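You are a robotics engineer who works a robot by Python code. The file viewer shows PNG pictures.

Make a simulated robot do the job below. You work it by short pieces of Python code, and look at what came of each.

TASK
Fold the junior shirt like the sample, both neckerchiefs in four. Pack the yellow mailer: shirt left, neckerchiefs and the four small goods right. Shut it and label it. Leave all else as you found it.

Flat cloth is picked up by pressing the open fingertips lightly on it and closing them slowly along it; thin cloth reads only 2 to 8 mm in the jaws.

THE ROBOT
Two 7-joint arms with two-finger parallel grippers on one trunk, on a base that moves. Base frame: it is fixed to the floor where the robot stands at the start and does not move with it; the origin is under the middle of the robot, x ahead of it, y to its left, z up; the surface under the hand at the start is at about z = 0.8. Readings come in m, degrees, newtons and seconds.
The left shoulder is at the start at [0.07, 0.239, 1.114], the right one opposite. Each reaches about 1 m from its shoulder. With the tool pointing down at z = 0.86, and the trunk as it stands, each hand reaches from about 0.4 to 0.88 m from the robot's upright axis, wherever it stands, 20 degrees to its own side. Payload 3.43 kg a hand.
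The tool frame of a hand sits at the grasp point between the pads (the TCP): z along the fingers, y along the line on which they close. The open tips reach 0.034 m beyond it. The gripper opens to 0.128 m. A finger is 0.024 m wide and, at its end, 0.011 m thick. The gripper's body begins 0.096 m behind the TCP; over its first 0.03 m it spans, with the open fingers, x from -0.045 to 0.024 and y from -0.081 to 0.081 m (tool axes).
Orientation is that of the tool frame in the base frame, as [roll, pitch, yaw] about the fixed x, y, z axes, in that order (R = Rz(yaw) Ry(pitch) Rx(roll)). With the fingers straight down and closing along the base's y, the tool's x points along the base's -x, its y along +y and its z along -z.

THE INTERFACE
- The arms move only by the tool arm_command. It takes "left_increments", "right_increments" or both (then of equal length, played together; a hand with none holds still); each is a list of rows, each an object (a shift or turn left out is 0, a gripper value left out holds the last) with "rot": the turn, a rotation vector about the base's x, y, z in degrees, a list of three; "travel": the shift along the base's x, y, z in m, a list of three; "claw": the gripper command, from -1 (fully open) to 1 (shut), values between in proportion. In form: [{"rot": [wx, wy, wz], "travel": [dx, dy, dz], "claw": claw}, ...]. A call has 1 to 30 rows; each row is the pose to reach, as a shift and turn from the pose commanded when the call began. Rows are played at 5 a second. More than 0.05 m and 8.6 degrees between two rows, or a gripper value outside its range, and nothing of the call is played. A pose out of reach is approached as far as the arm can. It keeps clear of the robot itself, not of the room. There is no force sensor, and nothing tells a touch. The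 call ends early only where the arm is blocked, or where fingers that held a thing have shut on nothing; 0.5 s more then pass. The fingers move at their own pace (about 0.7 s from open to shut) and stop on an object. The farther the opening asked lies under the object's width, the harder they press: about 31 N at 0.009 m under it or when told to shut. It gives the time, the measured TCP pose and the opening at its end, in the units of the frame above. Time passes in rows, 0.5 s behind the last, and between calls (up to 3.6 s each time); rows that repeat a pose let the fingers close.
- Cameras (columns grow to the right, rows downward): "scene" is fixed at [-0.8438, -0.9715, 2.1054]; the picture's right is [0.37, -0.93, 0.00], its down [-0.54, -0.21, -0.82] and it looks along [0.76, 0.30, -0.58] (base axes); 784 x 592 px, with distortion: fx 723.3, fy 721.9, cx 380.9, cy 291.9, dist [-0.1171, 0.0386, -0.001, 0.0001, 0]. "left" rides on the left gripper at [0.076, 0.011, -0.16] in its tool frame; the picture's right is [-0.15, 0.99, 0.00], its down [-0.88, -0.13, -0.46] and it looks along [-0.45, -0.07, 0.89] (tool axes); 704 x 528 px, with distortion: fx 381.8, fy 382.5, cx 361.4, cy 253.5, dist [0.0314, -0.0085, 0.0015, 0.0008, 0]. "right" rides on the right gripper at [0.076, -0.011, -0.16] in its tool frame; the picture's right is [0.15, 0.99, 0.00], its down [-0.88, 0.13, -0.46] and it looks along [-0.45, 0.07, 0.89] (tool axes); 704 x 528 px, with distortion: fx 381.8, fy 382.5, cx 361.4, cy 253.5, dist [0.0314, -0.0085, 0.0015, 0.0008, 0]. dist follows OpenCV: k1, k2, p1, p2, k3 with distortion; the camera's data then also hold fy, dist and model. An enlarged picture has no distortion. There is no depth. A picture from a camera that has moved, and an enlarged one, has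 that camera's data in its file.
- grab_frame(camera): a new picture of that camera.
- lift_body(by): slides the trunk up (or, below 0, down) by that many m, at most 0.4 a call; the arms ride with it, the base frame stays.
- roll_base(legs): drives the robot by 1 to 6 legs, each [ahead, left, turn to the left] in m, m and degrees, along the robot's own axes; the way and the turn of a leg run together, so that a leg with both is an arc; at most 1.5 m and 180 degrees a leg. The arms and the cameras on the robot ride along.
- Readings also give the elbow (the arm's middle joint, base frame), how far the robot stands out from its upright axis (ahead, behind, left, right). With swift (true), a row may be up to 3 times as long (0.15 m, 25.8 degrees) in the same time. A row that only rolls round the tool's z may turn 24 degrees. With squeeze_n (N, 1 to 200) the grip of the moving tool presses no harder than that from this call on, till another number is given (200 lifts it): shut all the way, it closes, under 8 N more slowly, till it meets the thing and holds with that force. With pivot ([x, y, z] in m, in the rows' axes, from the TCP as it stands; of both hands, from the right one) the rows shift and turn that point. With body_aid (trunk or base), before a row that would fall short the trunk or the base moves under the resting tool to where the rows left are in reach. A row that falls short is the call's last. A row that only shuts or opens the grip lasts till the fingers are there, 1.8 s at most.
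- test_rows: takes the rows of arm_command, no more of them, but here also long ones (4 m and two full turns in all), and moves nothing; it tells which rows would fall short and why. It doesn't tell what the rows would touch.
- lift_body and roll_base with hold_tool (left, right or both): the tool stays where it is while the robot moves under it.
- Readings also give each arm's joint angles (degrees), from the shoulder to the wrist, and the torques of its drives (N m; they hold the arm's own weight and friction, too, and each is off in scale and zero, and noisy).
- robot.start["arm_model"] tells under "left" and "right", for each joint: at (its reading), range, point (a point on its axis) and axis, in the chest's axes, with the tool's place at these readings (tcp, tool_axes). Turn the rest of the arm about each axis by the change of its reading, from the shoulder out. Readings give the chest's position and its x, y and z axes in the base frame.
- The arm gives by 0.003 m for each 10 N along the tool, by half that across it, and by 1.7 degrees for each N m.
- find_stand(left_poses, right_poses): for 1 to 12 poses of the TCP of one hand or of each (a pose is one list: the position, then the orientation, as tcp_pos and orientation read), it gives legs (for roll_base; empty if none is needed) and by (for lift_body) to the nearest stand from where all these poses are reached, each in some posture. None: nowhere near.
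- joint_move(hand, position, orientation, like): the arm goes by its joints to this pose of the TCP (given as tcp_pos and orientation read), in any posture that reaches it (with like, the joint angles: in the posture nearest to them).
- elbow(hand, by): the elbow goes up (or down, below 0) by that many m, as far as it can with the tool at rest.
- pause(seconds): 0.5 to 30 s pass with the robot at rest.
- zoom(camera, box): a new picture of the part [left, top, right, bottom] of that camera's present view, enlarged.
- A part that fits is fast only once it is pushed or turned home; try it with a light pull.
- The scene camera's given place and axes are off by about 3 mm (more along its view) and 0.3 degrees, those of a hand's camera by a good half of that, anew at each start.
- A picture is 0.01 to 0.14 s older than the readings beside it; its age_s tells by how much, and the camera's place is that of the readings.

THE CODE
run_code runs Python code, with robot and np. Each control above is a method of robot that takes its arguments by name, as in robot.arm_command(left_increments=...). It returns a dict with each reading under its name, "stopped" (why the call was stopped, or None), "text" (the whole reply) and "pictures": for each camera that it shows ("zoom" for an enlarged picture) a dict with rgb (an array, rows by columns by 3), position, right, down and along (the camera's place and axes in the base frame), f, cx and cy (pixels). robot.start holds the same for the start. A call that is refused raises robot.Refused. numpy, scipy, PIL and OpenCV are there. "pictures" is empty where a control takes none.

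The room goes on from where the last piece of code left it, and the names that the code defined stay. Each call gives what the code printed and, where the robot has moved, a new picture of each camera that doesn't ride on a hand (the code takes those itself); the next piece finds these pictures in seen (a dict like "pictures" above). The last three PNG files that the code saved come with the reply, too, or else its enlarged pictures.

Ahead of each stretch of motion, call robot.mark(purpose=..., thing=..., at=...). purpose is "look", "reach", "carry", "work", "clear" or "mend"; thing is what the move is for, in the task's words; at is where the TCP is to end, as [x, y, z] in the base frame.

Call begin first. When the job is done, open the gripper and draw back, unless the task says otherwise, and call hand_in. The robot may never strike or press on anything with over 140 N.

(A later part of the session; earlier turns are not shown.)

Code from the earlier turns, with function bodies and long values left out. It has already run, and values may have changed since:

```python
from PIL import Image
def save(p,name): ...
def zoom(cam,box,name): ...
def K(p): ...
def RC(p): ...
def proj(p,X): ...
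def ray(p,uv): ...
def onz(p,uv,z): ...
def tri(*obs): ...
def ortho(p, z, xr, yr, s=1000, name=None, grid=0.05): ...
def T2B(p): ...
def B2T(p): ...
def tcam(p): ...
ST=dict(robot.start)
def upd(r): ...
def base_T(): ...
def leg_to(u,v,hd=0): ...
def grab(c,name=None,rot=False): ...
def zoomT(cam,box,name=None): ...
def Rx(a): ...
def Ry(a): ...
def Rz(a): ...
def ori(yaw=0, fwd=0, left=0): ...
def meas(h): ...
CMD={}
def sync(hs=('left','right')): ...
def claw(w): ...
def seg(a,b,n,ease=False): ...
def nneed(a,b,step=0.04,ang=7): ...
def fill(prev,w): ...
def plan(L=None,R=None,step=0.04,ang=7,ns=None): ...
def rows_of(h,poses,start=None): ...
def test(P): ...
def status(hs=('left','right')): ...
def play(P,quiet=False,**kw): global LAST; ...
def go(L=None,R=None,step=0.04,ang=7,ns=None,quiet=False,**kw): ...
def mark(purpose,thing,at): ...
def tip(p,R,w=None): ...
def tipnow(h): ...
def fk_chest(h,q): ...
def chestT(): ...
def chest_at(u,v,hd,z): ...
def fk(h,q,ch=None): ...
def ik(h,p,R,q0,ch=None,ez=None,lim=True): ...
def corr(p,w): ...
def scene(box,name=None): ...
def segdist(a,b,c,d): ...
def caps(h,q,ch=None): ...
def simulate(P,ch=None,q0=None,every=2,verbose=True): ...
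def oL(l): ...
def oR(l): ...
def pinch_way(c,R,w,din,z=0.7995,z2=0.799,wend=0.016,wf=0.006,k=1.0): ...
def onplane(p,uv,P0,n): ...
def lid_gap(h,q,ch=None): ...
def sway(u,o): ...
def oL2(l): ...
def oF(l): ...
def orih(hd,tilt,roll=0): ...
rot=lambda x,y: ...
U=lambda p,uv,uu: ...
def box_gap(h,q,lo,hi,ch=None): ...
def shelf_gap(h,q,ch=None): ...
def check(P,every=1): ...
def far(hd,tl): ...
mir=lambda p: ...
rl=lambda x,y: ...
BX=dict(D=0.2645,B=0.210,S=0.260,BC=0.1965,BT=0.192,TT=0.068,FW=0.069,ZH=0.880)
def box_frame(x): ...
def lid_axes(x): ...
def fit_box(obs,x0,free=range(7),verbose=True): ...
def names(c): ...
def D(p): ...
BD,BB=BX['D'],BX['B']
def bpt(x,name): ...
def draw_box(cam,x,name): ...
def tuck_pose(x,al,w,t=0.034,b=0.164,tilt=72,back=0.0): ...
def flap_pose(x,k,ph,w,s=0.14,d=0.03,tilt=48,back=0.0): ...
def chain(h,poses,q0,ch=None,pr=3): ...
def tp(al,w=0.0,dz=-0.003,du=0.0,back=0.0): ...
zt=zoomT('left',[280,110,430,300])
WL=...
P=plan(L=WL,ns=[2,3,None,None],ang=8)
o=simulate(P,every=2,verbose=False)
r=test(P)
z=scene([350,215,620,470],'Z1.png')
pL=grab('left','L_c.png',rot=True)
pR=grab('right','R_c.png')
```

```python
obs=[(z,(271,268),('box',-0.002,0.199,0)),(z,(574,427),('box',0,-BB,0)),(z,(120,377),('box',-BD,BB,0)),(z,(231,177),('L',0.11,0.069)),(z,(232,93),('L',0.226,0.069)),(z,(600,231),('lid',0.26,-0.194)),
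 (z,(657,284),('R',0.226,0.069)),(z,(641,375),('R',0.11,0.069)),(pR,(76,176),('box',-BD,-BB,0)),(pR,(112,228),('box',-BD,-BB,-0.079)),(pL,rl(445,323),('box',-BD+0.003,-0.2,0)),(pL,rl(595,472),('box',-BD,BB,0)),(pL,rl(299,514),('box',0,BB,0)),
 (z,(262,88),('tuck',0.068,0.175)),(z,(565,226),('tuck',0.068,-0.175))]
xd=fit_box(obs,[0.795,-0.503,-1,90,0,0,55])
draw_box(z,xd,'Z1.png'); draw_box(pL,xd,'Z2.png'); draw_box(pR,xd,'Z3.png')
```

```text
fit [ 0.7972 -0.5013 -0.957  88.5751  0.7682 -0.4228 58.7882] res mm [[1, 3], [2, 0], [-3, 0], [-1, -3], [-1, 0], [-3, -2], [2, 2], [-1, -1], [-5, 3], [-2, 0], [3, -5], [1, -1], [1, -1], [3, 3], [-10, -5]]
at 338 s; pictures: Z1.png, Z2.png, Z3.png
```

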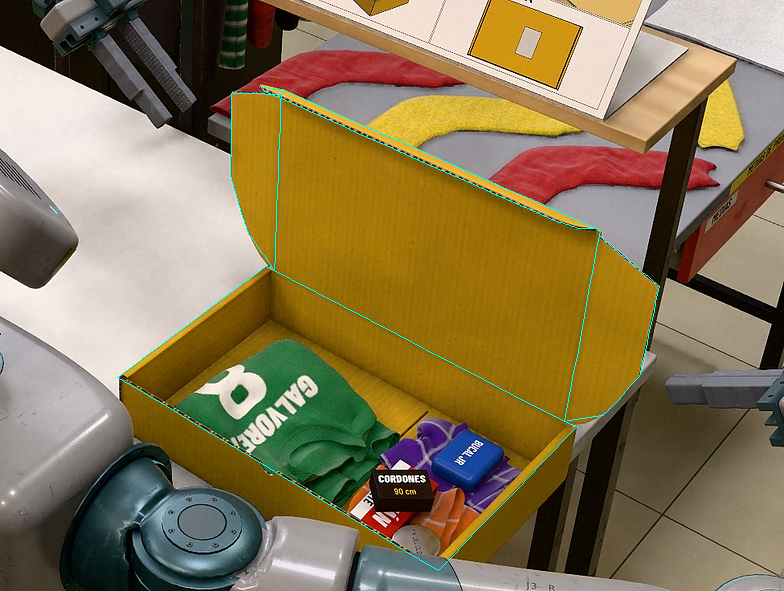

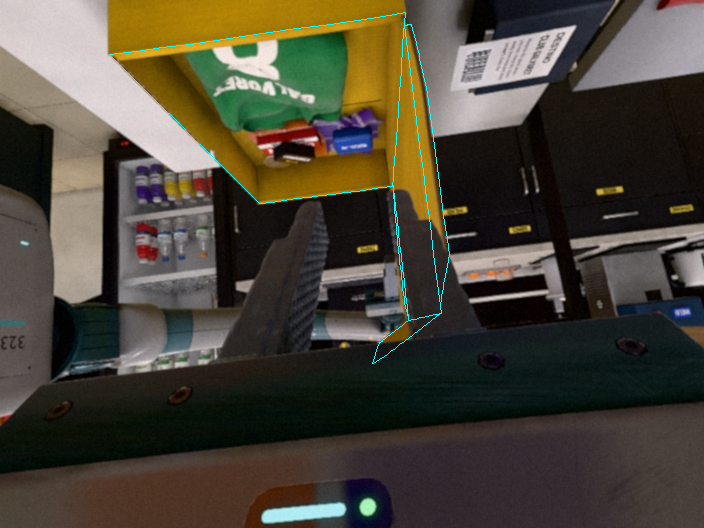

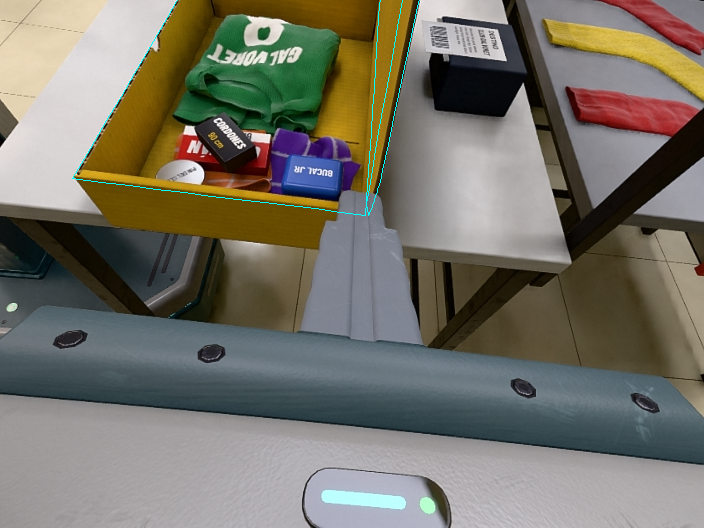

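```python
xd[4]=xd[5]=0
S0,D0=0.19,0.047
TILT={'L':68,'R':55}
def axes_flap(x,k,ph,tilt):
    H,es,eb,en=lid_axes(x); sg=1 if k=='L' else -1; a=np.radians(ph); ed=eb*sg*np.cos(a)+en*np.sin(a); no=eb*sg*np.sin(a)-en*np.cos(a); tl=np.radians(tilt)
    zt=-ed*np.sin(tl)-es*np.cos(tl); xt=(ed*np.cos(tl)-es*np.sin(tl))*sg
    return ed,no,np.c_[xt,np.cross(zt,xt),zt]
def withth(x,th): y=x.copy(); y[3]=th; return y
def hold_pose(x,k,th,pht,w,ph=97,thR=None):
    # the outer finger's leading corner stays on the flap's outer face; the tool stands at flap angle pht
    y=withth(x,th); H,es,eb,en=lid_axes(y); sg=1 if k=='L' else -1; tl=np.radians(TILT[k])
    ed,no,_=axes_flap(y,k,ph,TILT[k])
    C=H+es*(S0+0.012*np.sin(tl))+eb*sg*BX['BC']+ed*(D0-0.012*np.cos(tl))+no*0.0013
    y2=withth(x,th if thR is None else thR); ed2,no2,R_=axes_flap(y2,k,pht,TILT[k]); es2=lid_axes(y2)[1]
    up=es2*np.sin(tl)-ed2*np.cos(tl)
    return tip(C-0.012*up-no2*w/2,R_,w)
def seqF(k,x):
    W=[flap_pose(x,k,a,0.0,s=S0,d=D0,tilt=TILT[k]) for a in np.linspace(0,97,14)]
    for i,a in enumerate(np.linspace(97,-4,14)[1:]):
        W.append(hold_pose(x,k,x[3]-1.5*(i+1),a,min(0.048,0.012*(i+1)),thR=x[3]))
    W+=[hold_pose(x,k,th,-4,0.0,thR=x[3]) for th in np.linspace(x[3]-22,18,8)]
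    return W
chb=chest_at(0.035,-0.48,0.3,1.10)
chain('left',seqF('L',xd),ST['left_joint angles'],chb,pr=3); chain('right',seqF('R',xd),ST['right_joint angles'],chb,pr=3);
```

```text
l 0 0 [84, 34, -55, 43, 131, -94, -74] [ 0.47 -0.02  1.08] (0.004, 'body')
l 3 0 [76, 51, -55, 82, 124, -60, -48] [0.39 0.08 1.05] (0.056, 'body')
l 6 0 [77, 60, -62, 107, 89, -39, -1] [0.34 0.12 1.06] (0.125, 'body')
l 9 0 [73, 54, -57, 124, 44, -60, 47] [0.37 0.09 1.04] (0.14, 'fing')
l 12 0 [76, 39, -61, 128, 25, -94, 67] [0.45 0.01 1.03] (0.143, 'fing')
l 15 0 [75, 42, -60, 130, 29, -86, 64] [0.43 0.03 1.03] (0.154, 'fing')
l 18 0 [72, 55, -57, 128, 49, -56, 44] [0.36 0.1  1.04] (0.177, 'fing')
l 21 0 [69, 60, -54, 116, 93, -42, -6] [0.33 0.12 1.04] (0.175, 'body')
l 24 0 [65, 53, -45, 98, 123, -63, -45] [0.36 0.09 1.01] (0.133, 'body')
l 27 0 [68, 45, -45, 81, 130, -83, -60] [0.41 0.05 1.01] (0.096, 'body')
l 30 0 [59, 51, -44, 93, 130, -76, -61] [0.36 0.08 0.97] (0.169, 'body')
l 33 0 [50, 54, -44, 98, 129, -71, -67] [0.32 0.1  0.95] (0.236, 'body')
l 34 0 [47, 54, -44, 98, 129, -70, -69] [0.32 0.1  0.94] (0.257, 'body')
r 0 0 [97, 40, -82, 46, -40, 91, -76] [ 0.45 -0.97  1.15] (0.121, 'fing')
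r 3 0 [99, 56, -86, 81, -49, 61, -48] [ 0.37 -1.05  1.15] (0.132, 'fing')
r 6 0 [107, 63, -95, 104, -77, 42, -4] [ 0.32 -1.08  1.17] (0.14, 'fing')
r 9 0 [109, 60, -95, 119, -116, 53, 49] [ 0.34 -1.07  1.18] (0.145, 'fing')
r 12 0 [110, 48, -95, 123, -129, 79, 81] [ 0.4  -1.01  1.2 ] (0.147, 'fing')
r 15 0 [109, 51, -95, 125, -128, 72, 75] [ 0.39 -1.03  1.2 ] (0.157, 'fing')
r 18 0 [109, 61, -95, 124, -112, 50, 45] [ 0.33 -1.07  1.18] (0.18, 'fing')
r 21 0 [102, 65, -89, 113, -75, 44, -8] [ 0.31 -1.09  1.15] (0.199, 'fing')
r 24 0 [94, 62, -80, 98, -49, 61, -47] [ 0.34 -1.08  1.12] (0.184, 'body')
r 27 0 [91, 54, -78, 82, -42, 77, -65] [ 0.38 -1.05  1.12] (0.149, 'body')
r 30 0 [86, 62, -79, 95, -43, 70, -65] [ 0.34 -1.08  1.09] (0.205, 'body')
r 33 0 [80, 65, -81, 102, -45, 63, -69] [ 0.31 -1.09  1.07] (0.262, 'body')
r 34 0 [78, 65, -82, 102, -45, 61, -72] [ 0.31 -1.09  1.06] (0.279, 'body')
at 338 s; pictures: none, as the robot has not moved
```

```python
S0=0.18
mark('reach','side flaps of the mailer lid',flap_pose(xd,'R',0,0.034,s=S0,d=D0,tilt=55)[0].tolist())
r=upd(robot.roll_base(legs=[leg_to(0.035,-0.48,0.3)],hold_tool='both')); sync(); print(r['stopped'],base_T()); status()
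fp=lambda k,a,w,back=0.0,x=None:flap_pose(xd if x is None else x,k,a,w,s=S0,d=D0,tilt=TILT[k],back=back)
WL=[tip([0.765,-0.20,1.068],orih(-90,64),0.034),fp('L',0,0.034,back=0.042)]
WR=[tip([0.785,-0.80,1.05],far(89,56),0.034),fp('R',0,0.034,back=0.047)]
P=plan(L=WL,R=WR,step=0.03); o=simulate(P,every=1,verbose=False); print([shelf_gap('left',x_[3]['left'])[0] for x_ in o]); r=test(P)
```

```text
None [ 0.036  -0.4805  0.2   ]
left tcp [ 0.7452 -0.1694  1.1057] err mm [0. 0. 0.] rot err [0. 0. 0.] w 0.0344 q [90.0, 44.1, -59.3, 58.4, 124.1, -97.4, -63.4] tq [19.2, 0.11, 8.32, 3.12, 0.56, 0.59, 0.03]
right tcp [ 0.778  -0.8357  1.0226] err mm [0. 0. 0.] rot err [0. 0. 0.] w 0.0 q [90.4, 45.5, -79.3, 44.9, -39.4, 92.9, -82.6] tq [28.33, -0.34, 7.17, 1.21, 1.15, -0.27, 0.02]
t 341.7 chest z 1.1003
[0.013, 0.014, 0.004, -0.002]
every row is in reach
at 342 s; pictures: scene
```

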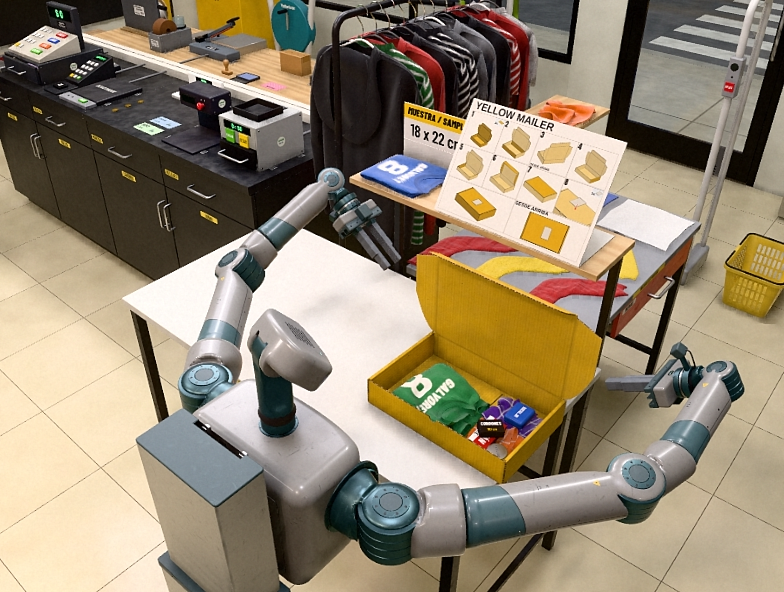

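```python
TILT['L']=77
WL=[tip([0.762,-0.20,1.062],orih(-90,70),0.034),fp('L',0,0.034,back=0.042)]
P=plan(L=WL,R=WR,step=0.03); o=simulate(P,every=1,verbose=False); print([shelf_gap('left',x_[3]['left']) for x_ in o])
chain('left',seqF('L',xd),o[-1][3]['left'],None,pr=5)
r=test(P)
if 'every row' in r['text']: ok=play(P,squeeze_n=20)
z=scene([350,215,640,480]); pL=grab('left'); pR=grab('right')
draw_box(z,xd,'Z1.png'); draw_box(pL,xd,'Z2.png'); draw_box(pR,xd,'Z3.png')
```

```text
[(0.017, 'body'), (0.02, 'body'), (0.032, 'body'), (0.027, 'body'), (0.027, 'body')]
l 0 0 [80, 34, -51, 41, 136, -93, -78] [ 0.47 -0.02  1.05] (0.036, 'body')
l 5 0 [69, 59, -58, 101, 113, -32, -32] [0.33 0.12 1.03] (0.12, 'body')
l 10 0 [57, 46, -44, 129, 23, -68, 51] [0.38 0.05 0.95] (0.149, 'fing')
l 15 0 [58, 38, -48, 133, 13, -83, 55] [0.41 0.01 0.93] (0.161, 'fing')
l 20 0 [60, 60, -51, 122, 70, -31, 12] [0.31 0.12 1.  ] (0.195, 'fing')
l 25 0 [56, 47, -35, 91, 129, -71, -57] [0.37 0.06 0.95] (0.136, 'body')
l 30 0 [51, 47, -35, 90, 132, -78, -65] [0.35 0.06 0.93] (0.185, 'body')
l 34 0 [40, 48, -34, 92, 131, -75, -74] [0.31 0.07 0.89] (0.273, 'body')
every row is in reach
left tcp [ 0.7978 -0.183   1.0769] err mm [ 0.3  0.7 -0.1] rot err [0.1 0.1 0.2] w 0.0344 q [82.2, 34.2, -49.7, 34.7, 134.8, -99.7, -79.6] tq [21.23, 1.18, 6.08, 5.07, 0.92, 0.4, -0.03]
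right tcp [ 0.786  -0.8104  1.1061] err mm [-0.3  0.7 -0.3] rot err [-0.2  0.  -0. ] w 0.034 q [98.7, 41.0, -79.3, 41.5, -42.7, 96.9, -77.5] tq [28.83, -2.13, 7.09, 1.7, 0.97, -0.36, -0.05]
t 344.0 chest z 1.1003
at 344 s; pictures: scene, Z1.png, Z2.png, Z3.png
```

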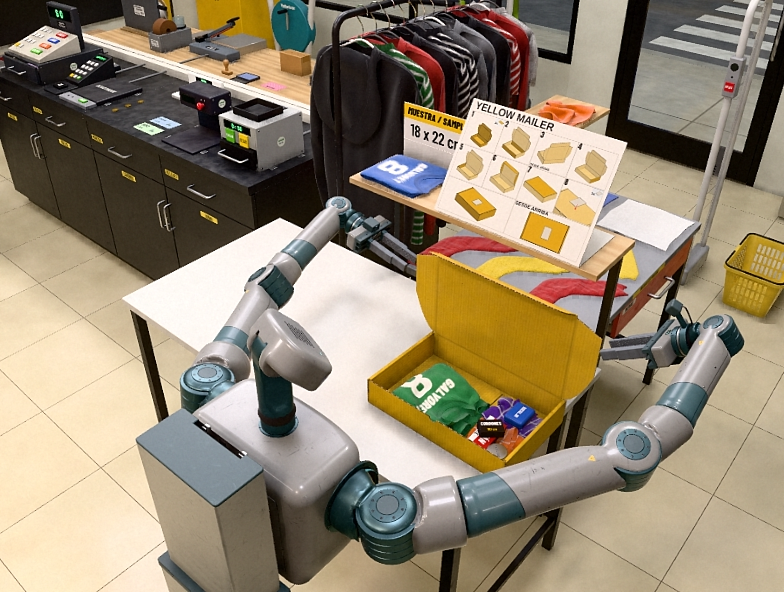

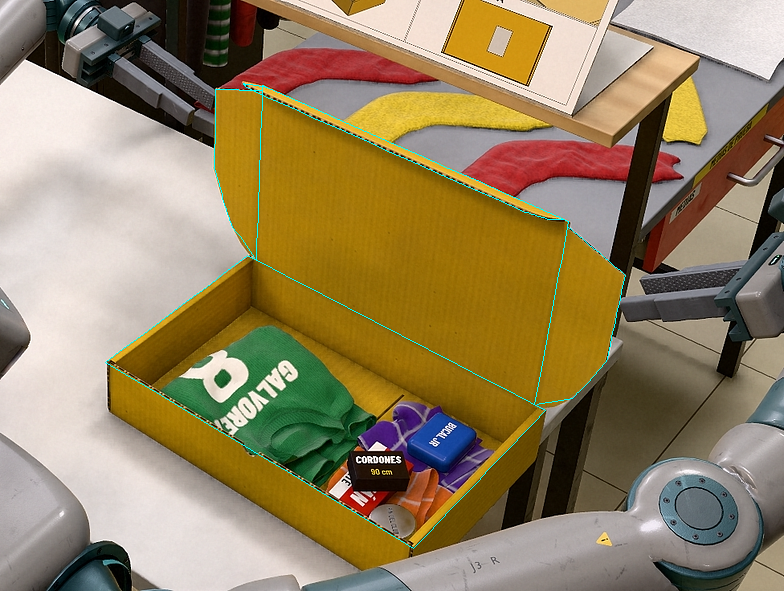

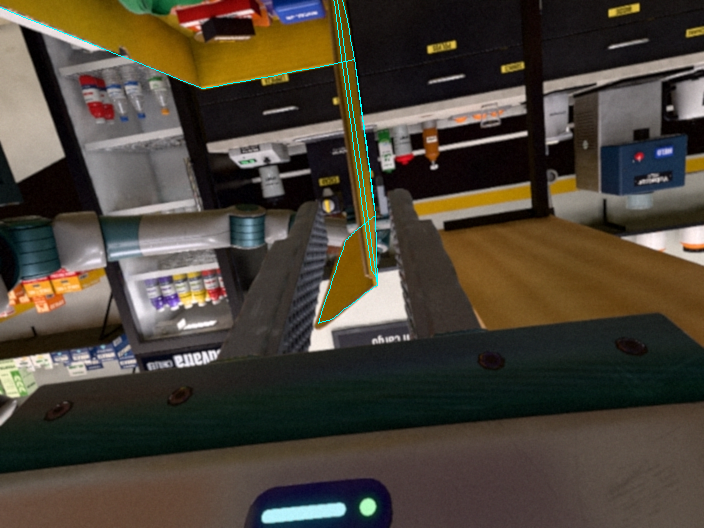

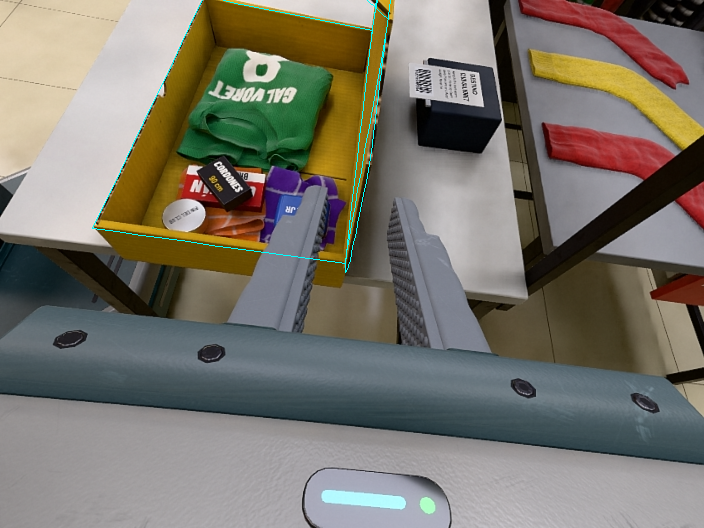

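```python
ok=go(L=[fp('L',0,0.032),(None,None,0.0),(None,None,0.0)],R=[fp('R',0,0.032),(None,None,0.0),(None,None,0.0)],ns=[2,1,1],squeeze_n=20)
if ok and all(0.001<ST[h+'_width']<0.008 for h in('left','right')):
    mark('work','side flaps of the mailer lid',fp('R',97,0)[0].tolist())
    A_=np.linspace(0,97,14)[1:8]
    ok=go(L=[fp('L',a,0.0) for a in A_],R=[fp('R',a,0.0) for a in A_],ns=[1]*len(A_))
    x2=xd.copy(); x2[4:6]=A_[-1]
    z=scene([350,215,640,480]); draw_box(z,x2,'Z1.png')
```

```text
left tcp [ 0.797  -0.2244  1.0678] err mm [-0.2  0.3  0.2] rot err [-0.1 -0.1  0.3] w 0.0022 q [79.1, 34.9, -50.8, 44.4, 136.5, -92.2, -76.6] tq [20.96, 0.44, 6.88, 4.77, 0.94, 0.32, 0.05]
right tcp [ 0.7871 -0.7721  1.0791] err mm [-0.5  0.4 -0.3] rot err [-0.1 -0.1 -0.2] w 0.0022 q [95.6, 42.1, -78.8, 50.5, -42.9, 89.6, -74.5] tq [28.96, -1.69, 7.3, 1.52, 1.26, -0.06, -0.01]
t 347.0 chest z 1.1003
left tcp [ 0.7311 -0.2537  1.0665] err mm [-2.1  0.9  0.5] rot err [ 0.  -0.4  0.2] w 0.0022 q [72.8, 62.7, -65.2, 116.9, 56.8, -26.9, 29.0] tq [13.19, 0.71, 9.16, 4.15, 0.12, 1.35, -0.01]
right tcp [ 0.7267 -0.7419  1.0779] err mm [-2.4  0.6 -0.1] rot err [ 0.  -0.5  0.1] w 0.0022 q [110.3, 63.5, -98.9, 111.6, -94.1, 40.4, 17.6] tq [20.56, -9.02, 11.01, -0.2, 0.43, -1.77, 0.01]
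t 349.2 chest z 1.1005
at 349 s; pictures: scene, Z1.png
```

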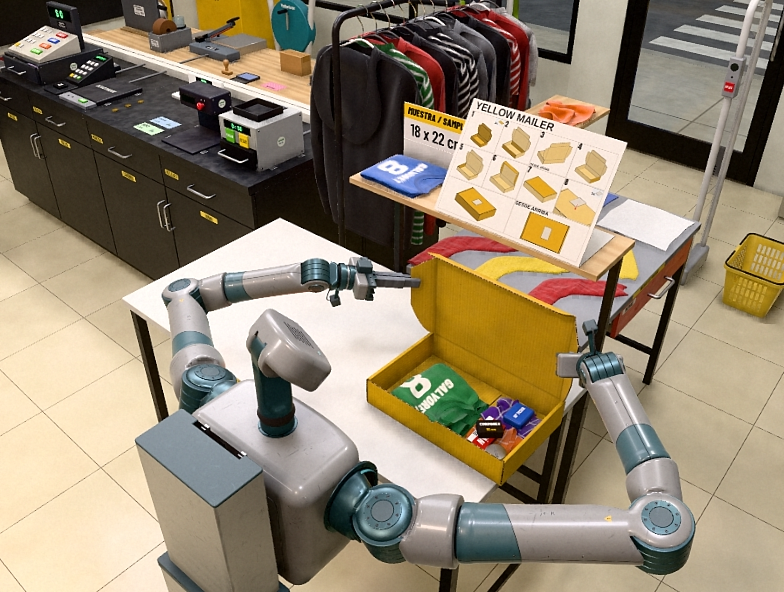

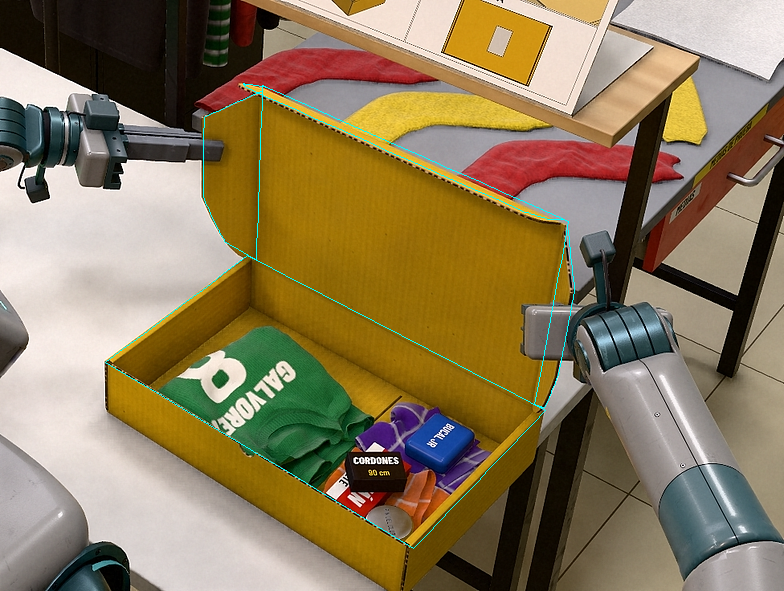

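```python
status()
A_=np.linspace(0,97,14)[8:]
P=plan(L=[fp('L',a,0.0) for a in A_],R=[fp('R',a,0.0) for a in A_],ns=[1]*len(A_))
r=test(P)
if 'every row' in r['text']: ok=play(P)
x2=xd.copy(); x2[4:6]=97
z=scene([350,215,640,480]); draw_box(z,x2,'Z1.png'); pL=grab('left'); pR=grab('right'); draw_box(pL,x2,'Z2.png'); draw_box(pR,x2,'Z3.png')
```

```text
left tcp [ 0.7311 -0.2537  1.0665] err mm [-2.1  0.9  0.5] rot err [ 0.  -0.4  0.2] w 0.0022 q [72.8, 62.7, -65.2, 116.9, 56.8, -26.9, 29.0] tq [13.19, 0.71, 9.16, 4.15, 0.12, 1.35, -0.01]
right tcp [ 0.7267 -0.7419  1.0779] err mm [-2.4  0.6 -0.1] rot err [ 0.  -0.5  0.1] w 0.0022 q [110.3, 63.5, -98.9, 111.6, -94.1, 40.4, 17.6] tq [20.56, -9.02, 11.01, -0.2, 0.43, -1.77, 0.01]
t 349.2 chest z 1.1005
every row is in reach
left tcp [ 0.7141 -0.3127  1.0668] err mm [-2.1  0.6  1.2] rot err [-0.2 -0.4  0.3] w 0.0022 q [68.7, 32.9, -61.1, 130.2, 3.6, -101.5, 67.8] tq [15.78, -1.32, 7.63, 3.4, -0.8, 1.53, 0.08]
right tcp [ 0.7122 -0.6865  1.0781] err mm [-2.6  0.9  0.5] rot err [ 0.1 -0.2 -0.1] w 0.0022 q [111.8, 42.9, -98.6, 123.9, -130.2, 86.2, 92.0] tq [21.6, -5.67, 9.25, -1.2, -1.06, -1.2, -0.02]
t 351.0 chest z 1.1003
at 351 s; pictures: scene, Z1.png, Z2.png, Z3.png
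```

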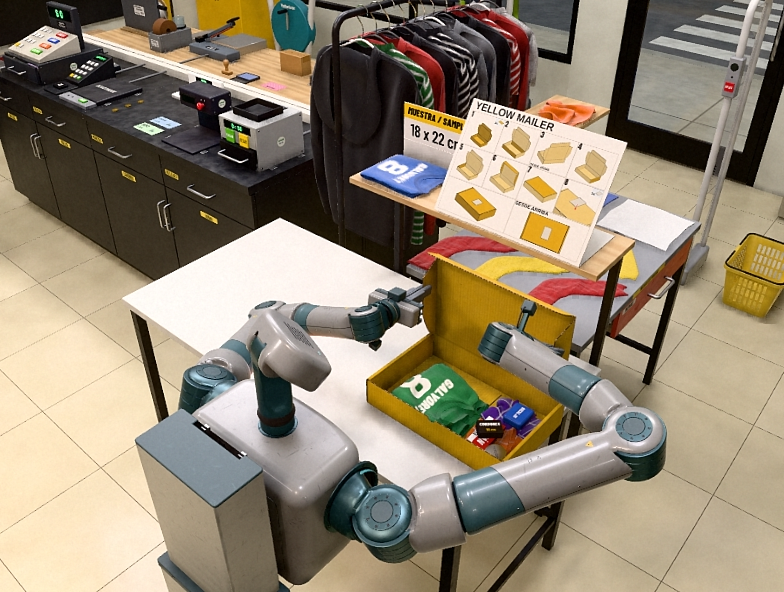

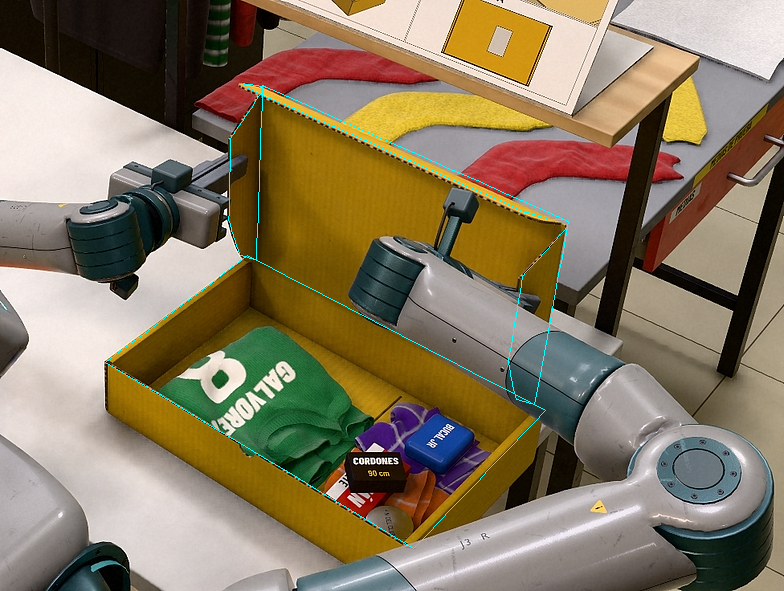

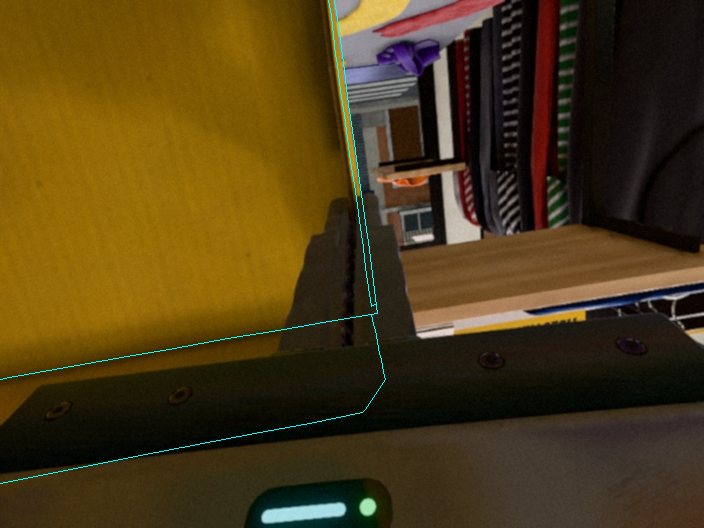

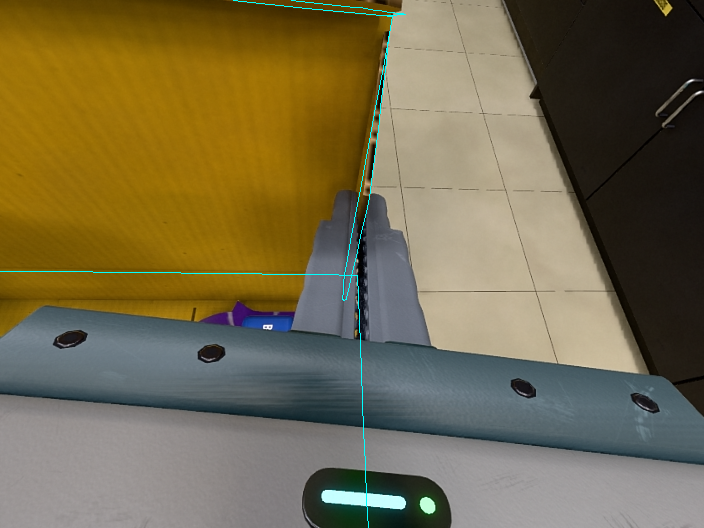

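```python
th0=xd[3]
def trans(k):
    W=[(None,None,0.012)]
    for i,a in enumerate(np.linspace(97,-4,14)[1:]):
        W.append(hold_pose(xd,k,th0-1.3*(i+1),a,min(0.048,0.012+0.012*(i+1)),ph=96,thR=th0))
    return W
P=plan(L=trans('L'),R=trans('R'),ns=[1]*14)
print(len(P['left'])); o=simulate(P,every=3,verbose=False); print([(round(x_[1][0],2),x_[2]) for x_ in o])
r=test(P)
mark('work','lid of the mailer',hold_pose(xd,'R',22,-4,0.0,ph=96,thR=th0)[0].tolist())
if 'every row' in r['text']: ok=play(P)
x2=withth(xd,th0-1.3*13); x2[4:6]=97
z=scene([350,215,640,480]); draw_box(z,x2,'Z1.png'); pL=grab('left'); pR=grab('right'); draw_box(pL,x2,'Z2.png'); draw_box(pR,x2,'Z3.png')
```

```text
14
[(np.float64(0.21), [0, 0]), (np.float64(0.32), [0, 0]), (np.float64(0.34), [0, 0]), (np.float64(0.36), [0, 0]), (np.float64(0.36), [0, 0])]
every row is in reach
left tcp [ 0.676  -0.2675  1.0443] err mm [-1.5  1.2  0.8] rot err [-0.3 -0.1  0.1] w 0.0485 q [70.3, 50.5, -56.8, 82.3, 146.1, -73.8, -71.3] tq [16.96, 1.86, 9.0, 3.51, 0.74, 0.29, -0.07]
right tcp [ 0.6726 -0.7284  1.0575] err mm [-1.3  0.8  0.7] rot err [ 0.2 -0.1  0. ] w 0.0481 q [97.3, 56.5, -86.5, 85.2, -37.6, 73.8, -67.3] tq [24.63, -3.72, 10.28, -0.15, 1.36, -0.51, -0.02]
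t 354.9 chest z 1.1003
at 355 s; pictures: scene, Z1.png, Z2.png, Z3.png
```

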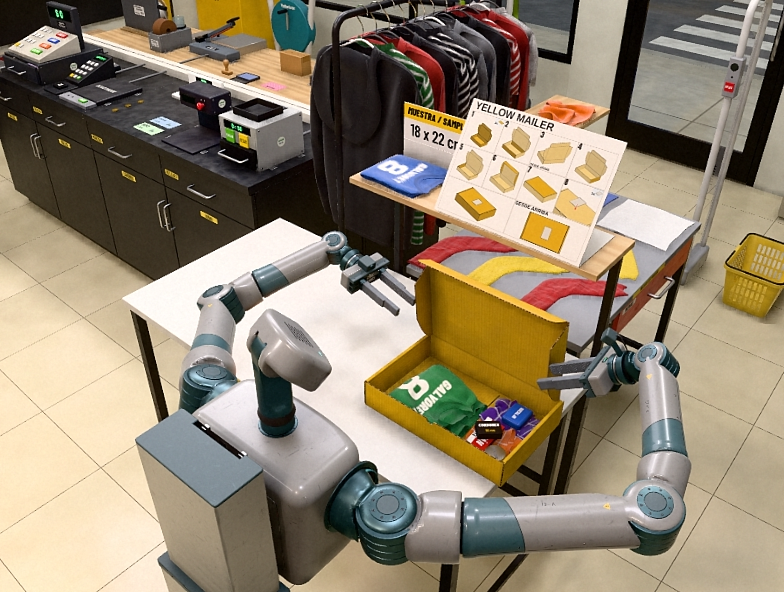

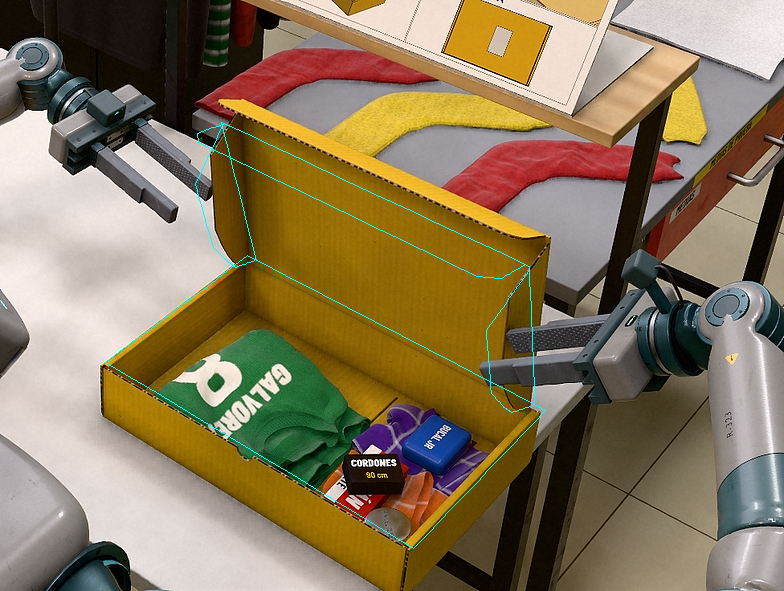

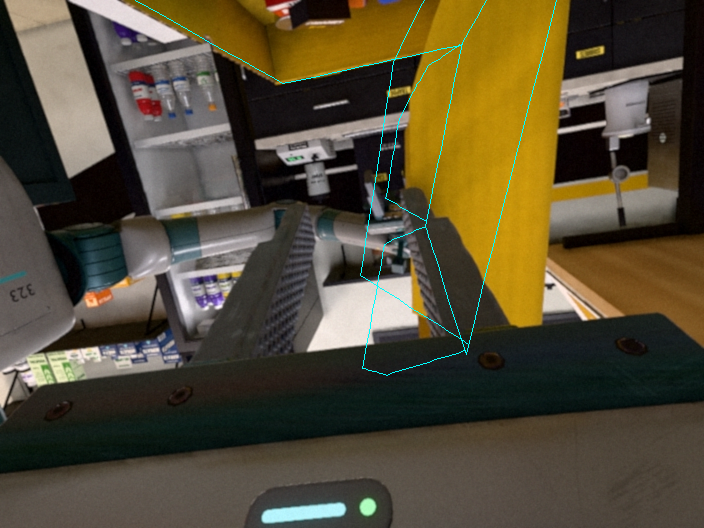

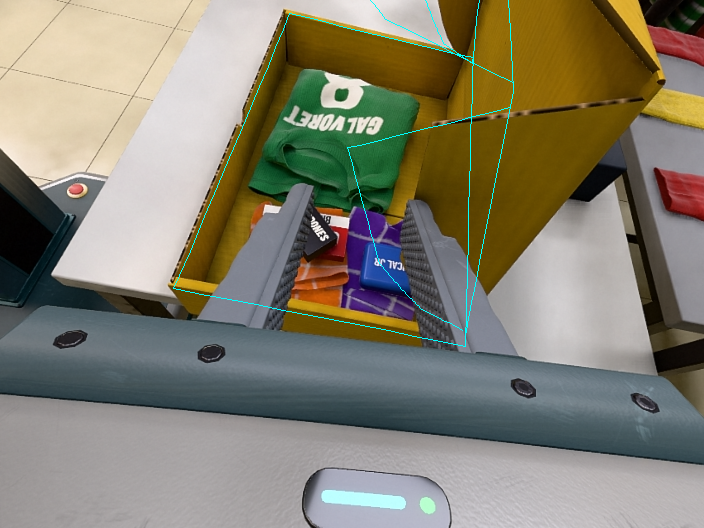

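```python
z=scene([350,235,600,500],'Z1.png'); zl_=zoomT('left',[330,90,590,330],'Z2.png'); zr_=zoomT('right',[370,60,690,330],'Z3.png')
```

```text
at 355 s; pictures: Z1.png, Z2.png, Z3.png
```

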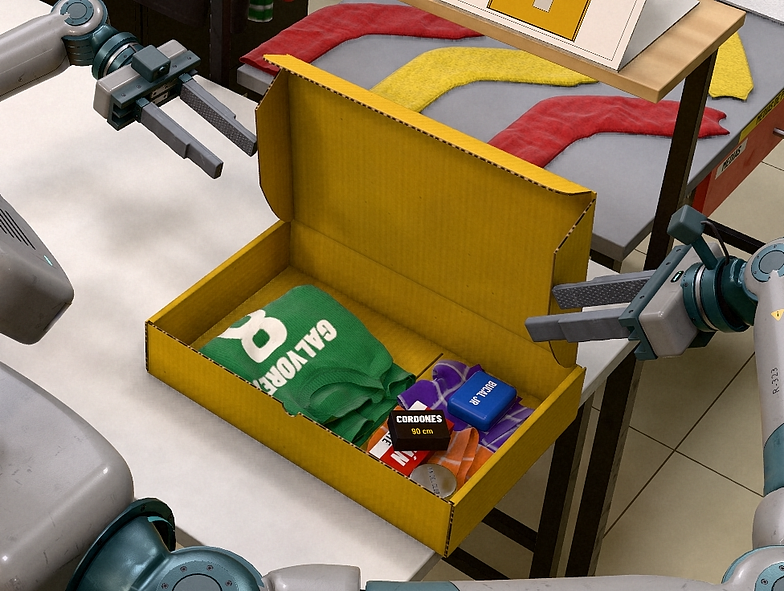

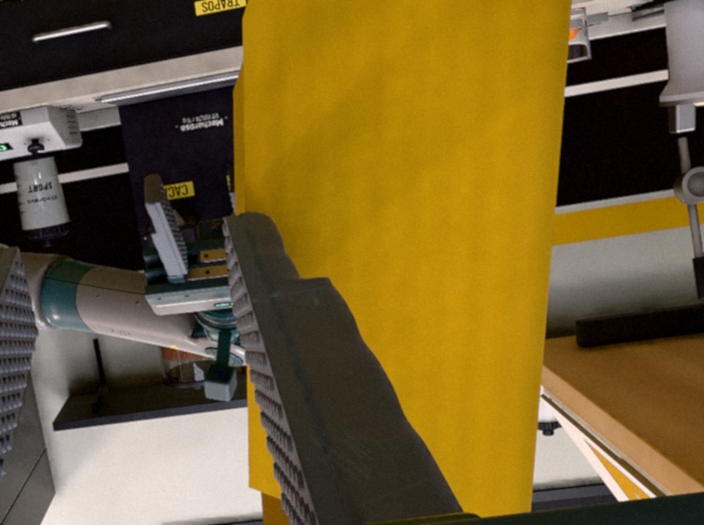

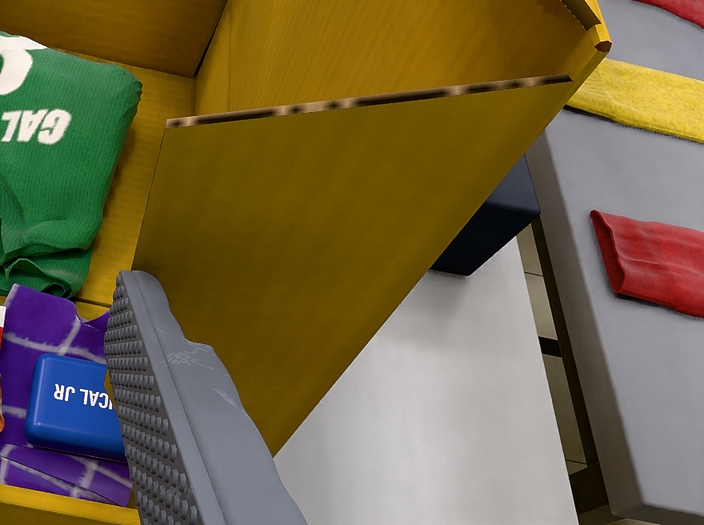

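```python
obs=[(z,(290,222),('box',-0.002,0.199,0)),(z,(585,368),('box',0,-BB,0)),(z,(146,322),('box',-BD,BB,0)),(z,(451,503),('box',-BD,-BB,0)),(z,(147,370),('box',-BD,BB,-0.079)),(z,(444,558),('box',-BD,-BB,-0.079)),
 (z,(256,110),('L',0.226,0.069)),(z,(260,183),('L',0.11,0.069)),(z,(595,194),('lid',0.26,-0.194)),(z,(555,254),('R',0.226,0.069)),(zr_,(167,123),('R',0.226,0.069)),(zr_,(571,78),('R',0.253,0.003)),(zr_,(604,46),('lid',0.26,-0.1965)),
 (pR,(170,286),('box',-BD,-BB,0)),(pR,(284,10),('box',-BD,BB,0)),(pL,(281,82),('box',-BD+0.003,-0.2,0)),(zl_,(249,484),('L',0.226,0.069)),(z,(266,56),('tuck',0.068,0.175))]
xe=fit_box(obs,[0.792,-0.501,-1,82,95,95,59])
draw_box(z,xe,'Z1.png'); draw_box(zl_,xe,'Z2.png'); draw_box(zr_,xe,'Z3.png')
H,es,eb,en=lid_axes(xe)
for h in('left','right'):
    p,R_,w=CMD[h]; t_=p+0.034*R_[:,2]
    for sg in(1,-1):
        c=t_+sg*R_[:,1]*w/2-H; print(h,sg,'s,d,b',np.round([c@es,c@en,c@eb],4))
```

```text
fit [ 0.7908 -0.4964 -0.3437 82.9252 96.1749 92.5228 54.671 ] res mm [[1, -7], [0, -2], [-3, -2], [4, 2], [-3, 1], [4, -1], [-1, -1], [0, 2], [-2, -6], [-1, -3], [1, 3], [-3, 0], [-1, 1], [-1, -1], [-1, 1], [-3, 0], [4, -3], [3, 1]]
left 1 s,d,b [0.1667 0.0732 0.192 ]
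left -1 s,d,b [0.1714 0.1209 0.1959]
right 1 s,d,b [ 0.168   0.0725 -0.2043]
right -1 s,d,b [ 0.1727  0.1202 -0.2072]
at 355 s; pictures: Z1.png, Z2.png, Z3.png
```

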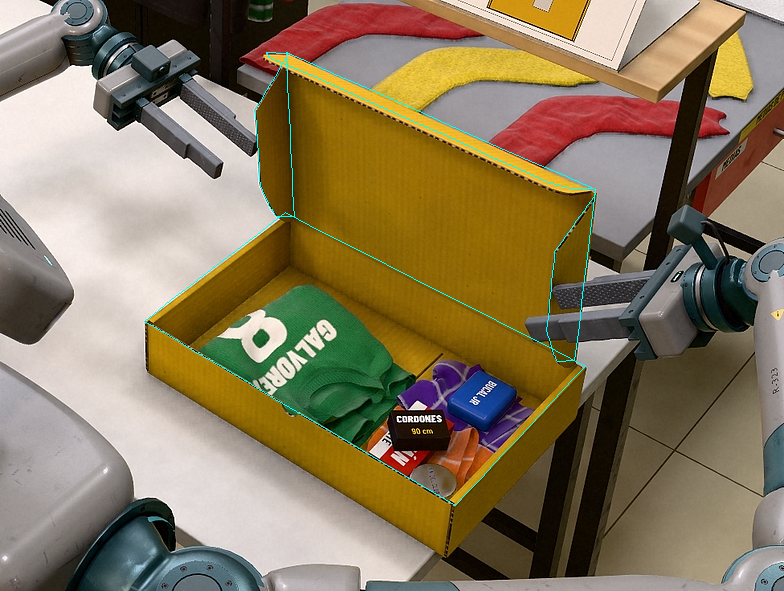

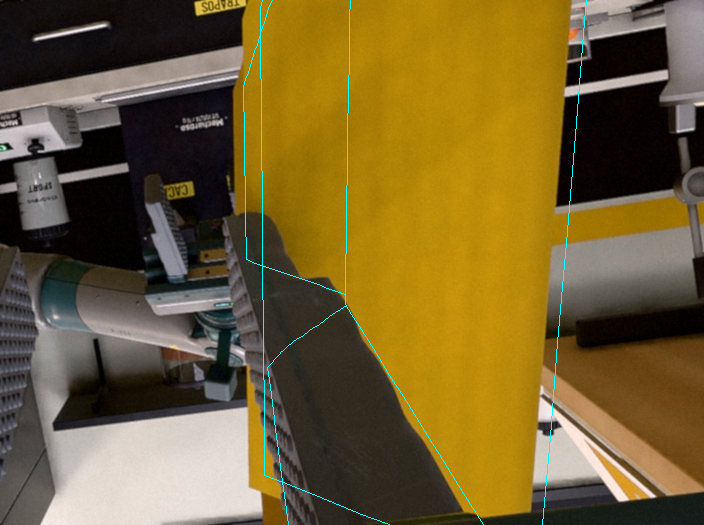

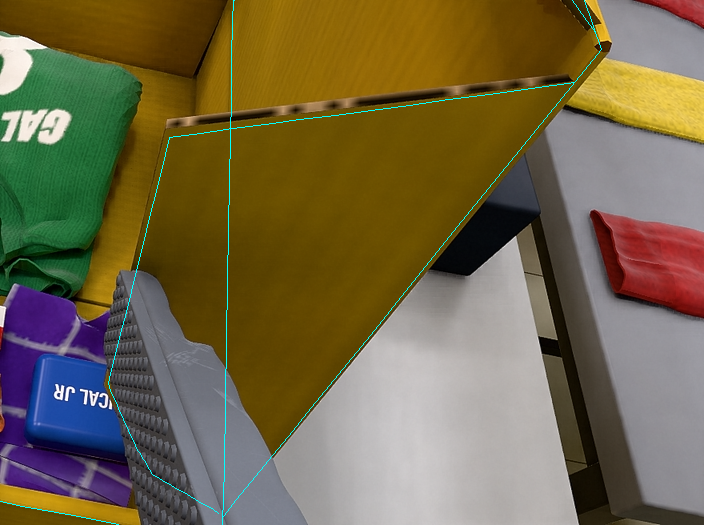

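```python
xf=np.array([0.791,-0.499,-0.5,87,0,0,57.])
SC=0.19
def edge_pose(x,k,th,d,b,pht,w=0.048,s=SC):
    y=withth(x,th); H,es,eb,en=lid_axes(y); sg=1 if k=='L' else -1; tl=np.radians(TILT[k])
    C=H+es*s+en*d+eb*sg*b
    y2=withth(x,88); ed2,no2,R_=axes_flap(y2,k,pht,TILT[k]); up=lid_axes(y2)[1]*np.sin(tl)-ed2*np.cos(tl)
    return tip(C-0.012*up-no2*w/2,R_,w)
arcp=lambda ph,d=0.04:(d*np.sin(np.radians(ph))-0.0013*np.cos(np.radians(ph)),0.1965+d*np.cos(np.radians(ph))+0.0013*np.sin(np.radians(ph)))
def replace(k):
    return [edge_pose(xf,k,87,0.070,0.203,2,s=0.18),edge_pose(xf,k,87,0.058,0.228,9,s=0.18),edge_pose(xf,k,87,0.046,0.251,16,s=0.182),edge_pose(xf,k,87,0.026,0.240,23,s=0.188)]+\
           [edge_pose(xf,k,87,*arcp(a),28) for a in (48,63,78,92)]
for k,h in(('L','left'),('R','right')): print(np.round(CMD[h][0],3),np.round([p[0] for p in replace(k)],3).tolist())
P=plan(L=replace('L'),R=replace('R'),ns=[1,1,1,1,1,1,1,1]); o=simulate(P,every=2,verbose=False); print([(x_[2],shelf_gap('left',x_[3]['left'])[0]) for x_ in o])
r=test(P)
mark('mend','side flaps of the mailer lid',replace('R')[-1][0].tolist())
if 'every row' in r['text']: ok=play(P)
x2=xf.copy(); x2[4:6]=92
z=scene([350,235,600,500]); draw_box(z,x2,'Z1.png'); pL=grab('left'); pR=grab('right'); draw_box(pL,x2,'Z2.png'); draw_box(pR,x2,'Z3.png')
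```

```text
[ 0.677 -0.269  1.044] [[0.689, -0.26, 1.051], [0.697, -0.239, 1.052], [0.705, -0.219, 1.054], [0.722, -0.235, 1.061], [0.717, -0.254, 1.063], [0.71, -0.262, 1.063], [0.706, -0.272, 1.062], [0.705, -0.281, 1.062]]
[ 0.674 -0.729  1.057] [[0.684, -0.735, 1.065], [0.692, -0.757, 1.065], [0.7, -0.776, 1.068], [0.717, -0.761, 1.075], [0.712, -0.742, 1.077], [0.706, -0.733, 1.076], [0.702, -0.724, 1.076], [0.701, -0.714, 1.076]]
[([0, 0], 0.118), ([0, 0], 0.119), ([0, 0], 0.138), ([0, 0], 0.143)]
every row is in reach
left tcp [ 0.7037 -0.2807  1.0624] err mm [-1.4  0.8  0.1] rot err [-0.1  0.1  0. ] w 0.0485 q [73.2, 61.2, -65.1, 106.3, 125.0, -30.7, -41.9] tq [14.49, 1.62, 10.4, 3.49, 0.27, 0.72, -0.05]
right tcp [ 0.7005 -0.7134  1.0765] err mm [-0.9  0.7  0.5] rot err [-0.1 -0.  -0.3] w 0.0485 q [106.2, 62.2, -94.9, 103.6, -59.5, 44.7, -27.8] tq [21.23, -6.97, 10.54, -0.17, 0.72, -1.16, -0.05]
t 357.0 chest z 1.1013
at 357 s; pictures: scene, Z1.png, Z2.png, Z3.png
```

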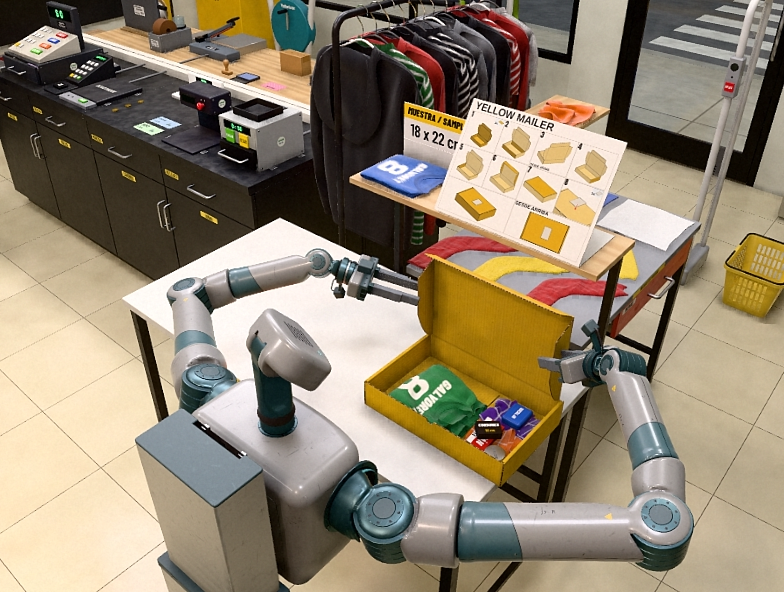

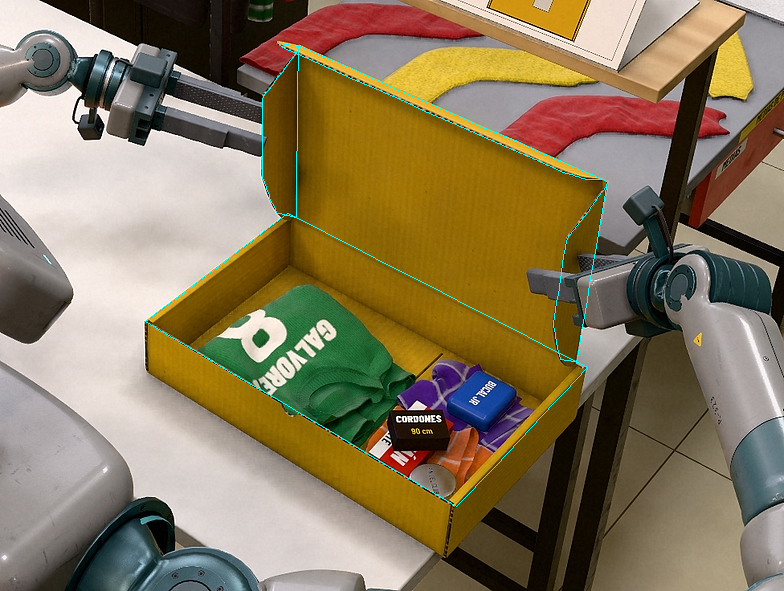

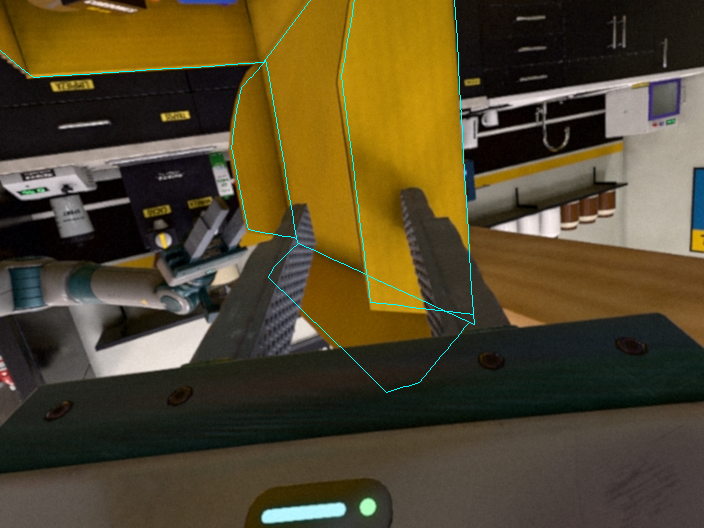

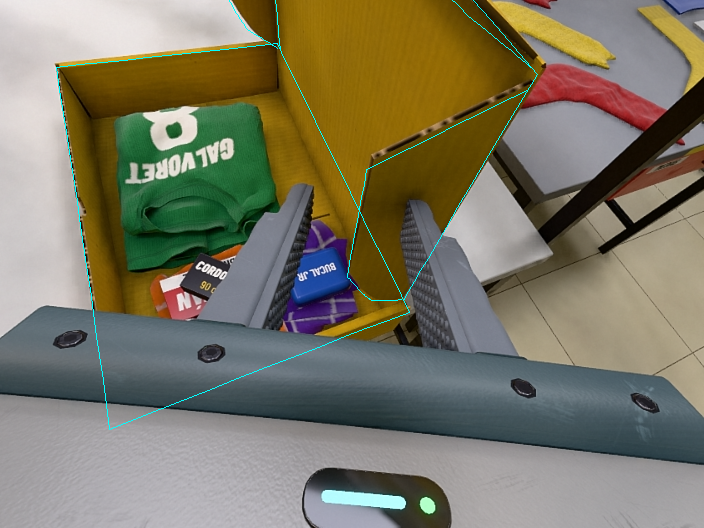

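```python
def lower(k,ths,ph): return [edge_pose(xf,k,t,*arcp(ph),28) for t in ths]
ths=np.linspace(87,58,7)[1:]
P=plan(L=lower('L',ths,94),R=lower('R',ths,94),ns=[1]*6); r=test(P)
mark('work','lid of the mailer',edge_pose(xf,'R',22,*arcp(94),28)[0].tolist())
if 'every row' in r['text']: ok=play(P)
x2=withth(xf,58); x2[4:6]=94
z=scene([350,255,600,500]); draw_box(z,x2,'Z1.png'); pL=grab('left'); pR=grab('right'); draw_box(pL,x2,'Z2.png'); draw_box(pR,x2,'Z3.png')
```

```text
every row is in reach
left tcp [ 0.6193 -0.2822  1.0144] err mm [-1.2 -0.1 -0.2] rot err [-0.1  0.1 -0.2] w 0.0481 q [66.0, 70.2, -66.9, 121.2, 123.0, -21.2, -42.4] tq [11.53, 3.97, 10.38, 1.63, 0.03, 0.76, -0.09]
right tcp [ 0.6156 -0.7101  1.0285] err mm [-1.1  1.8  0.2] rot err [-0. -0. -0.] w 0.0481 q [104.4, 71.4, -97.3, 120.6, -68.7, 38.5, -19.4] tq [16.35, -4.57, 9.92, -0.74, 0.28, -0.8, -0.08]
t 358.9 chest z 1.102
at 359 s; pictures: scene, Z1.png, Z2.png, Z3.png
```

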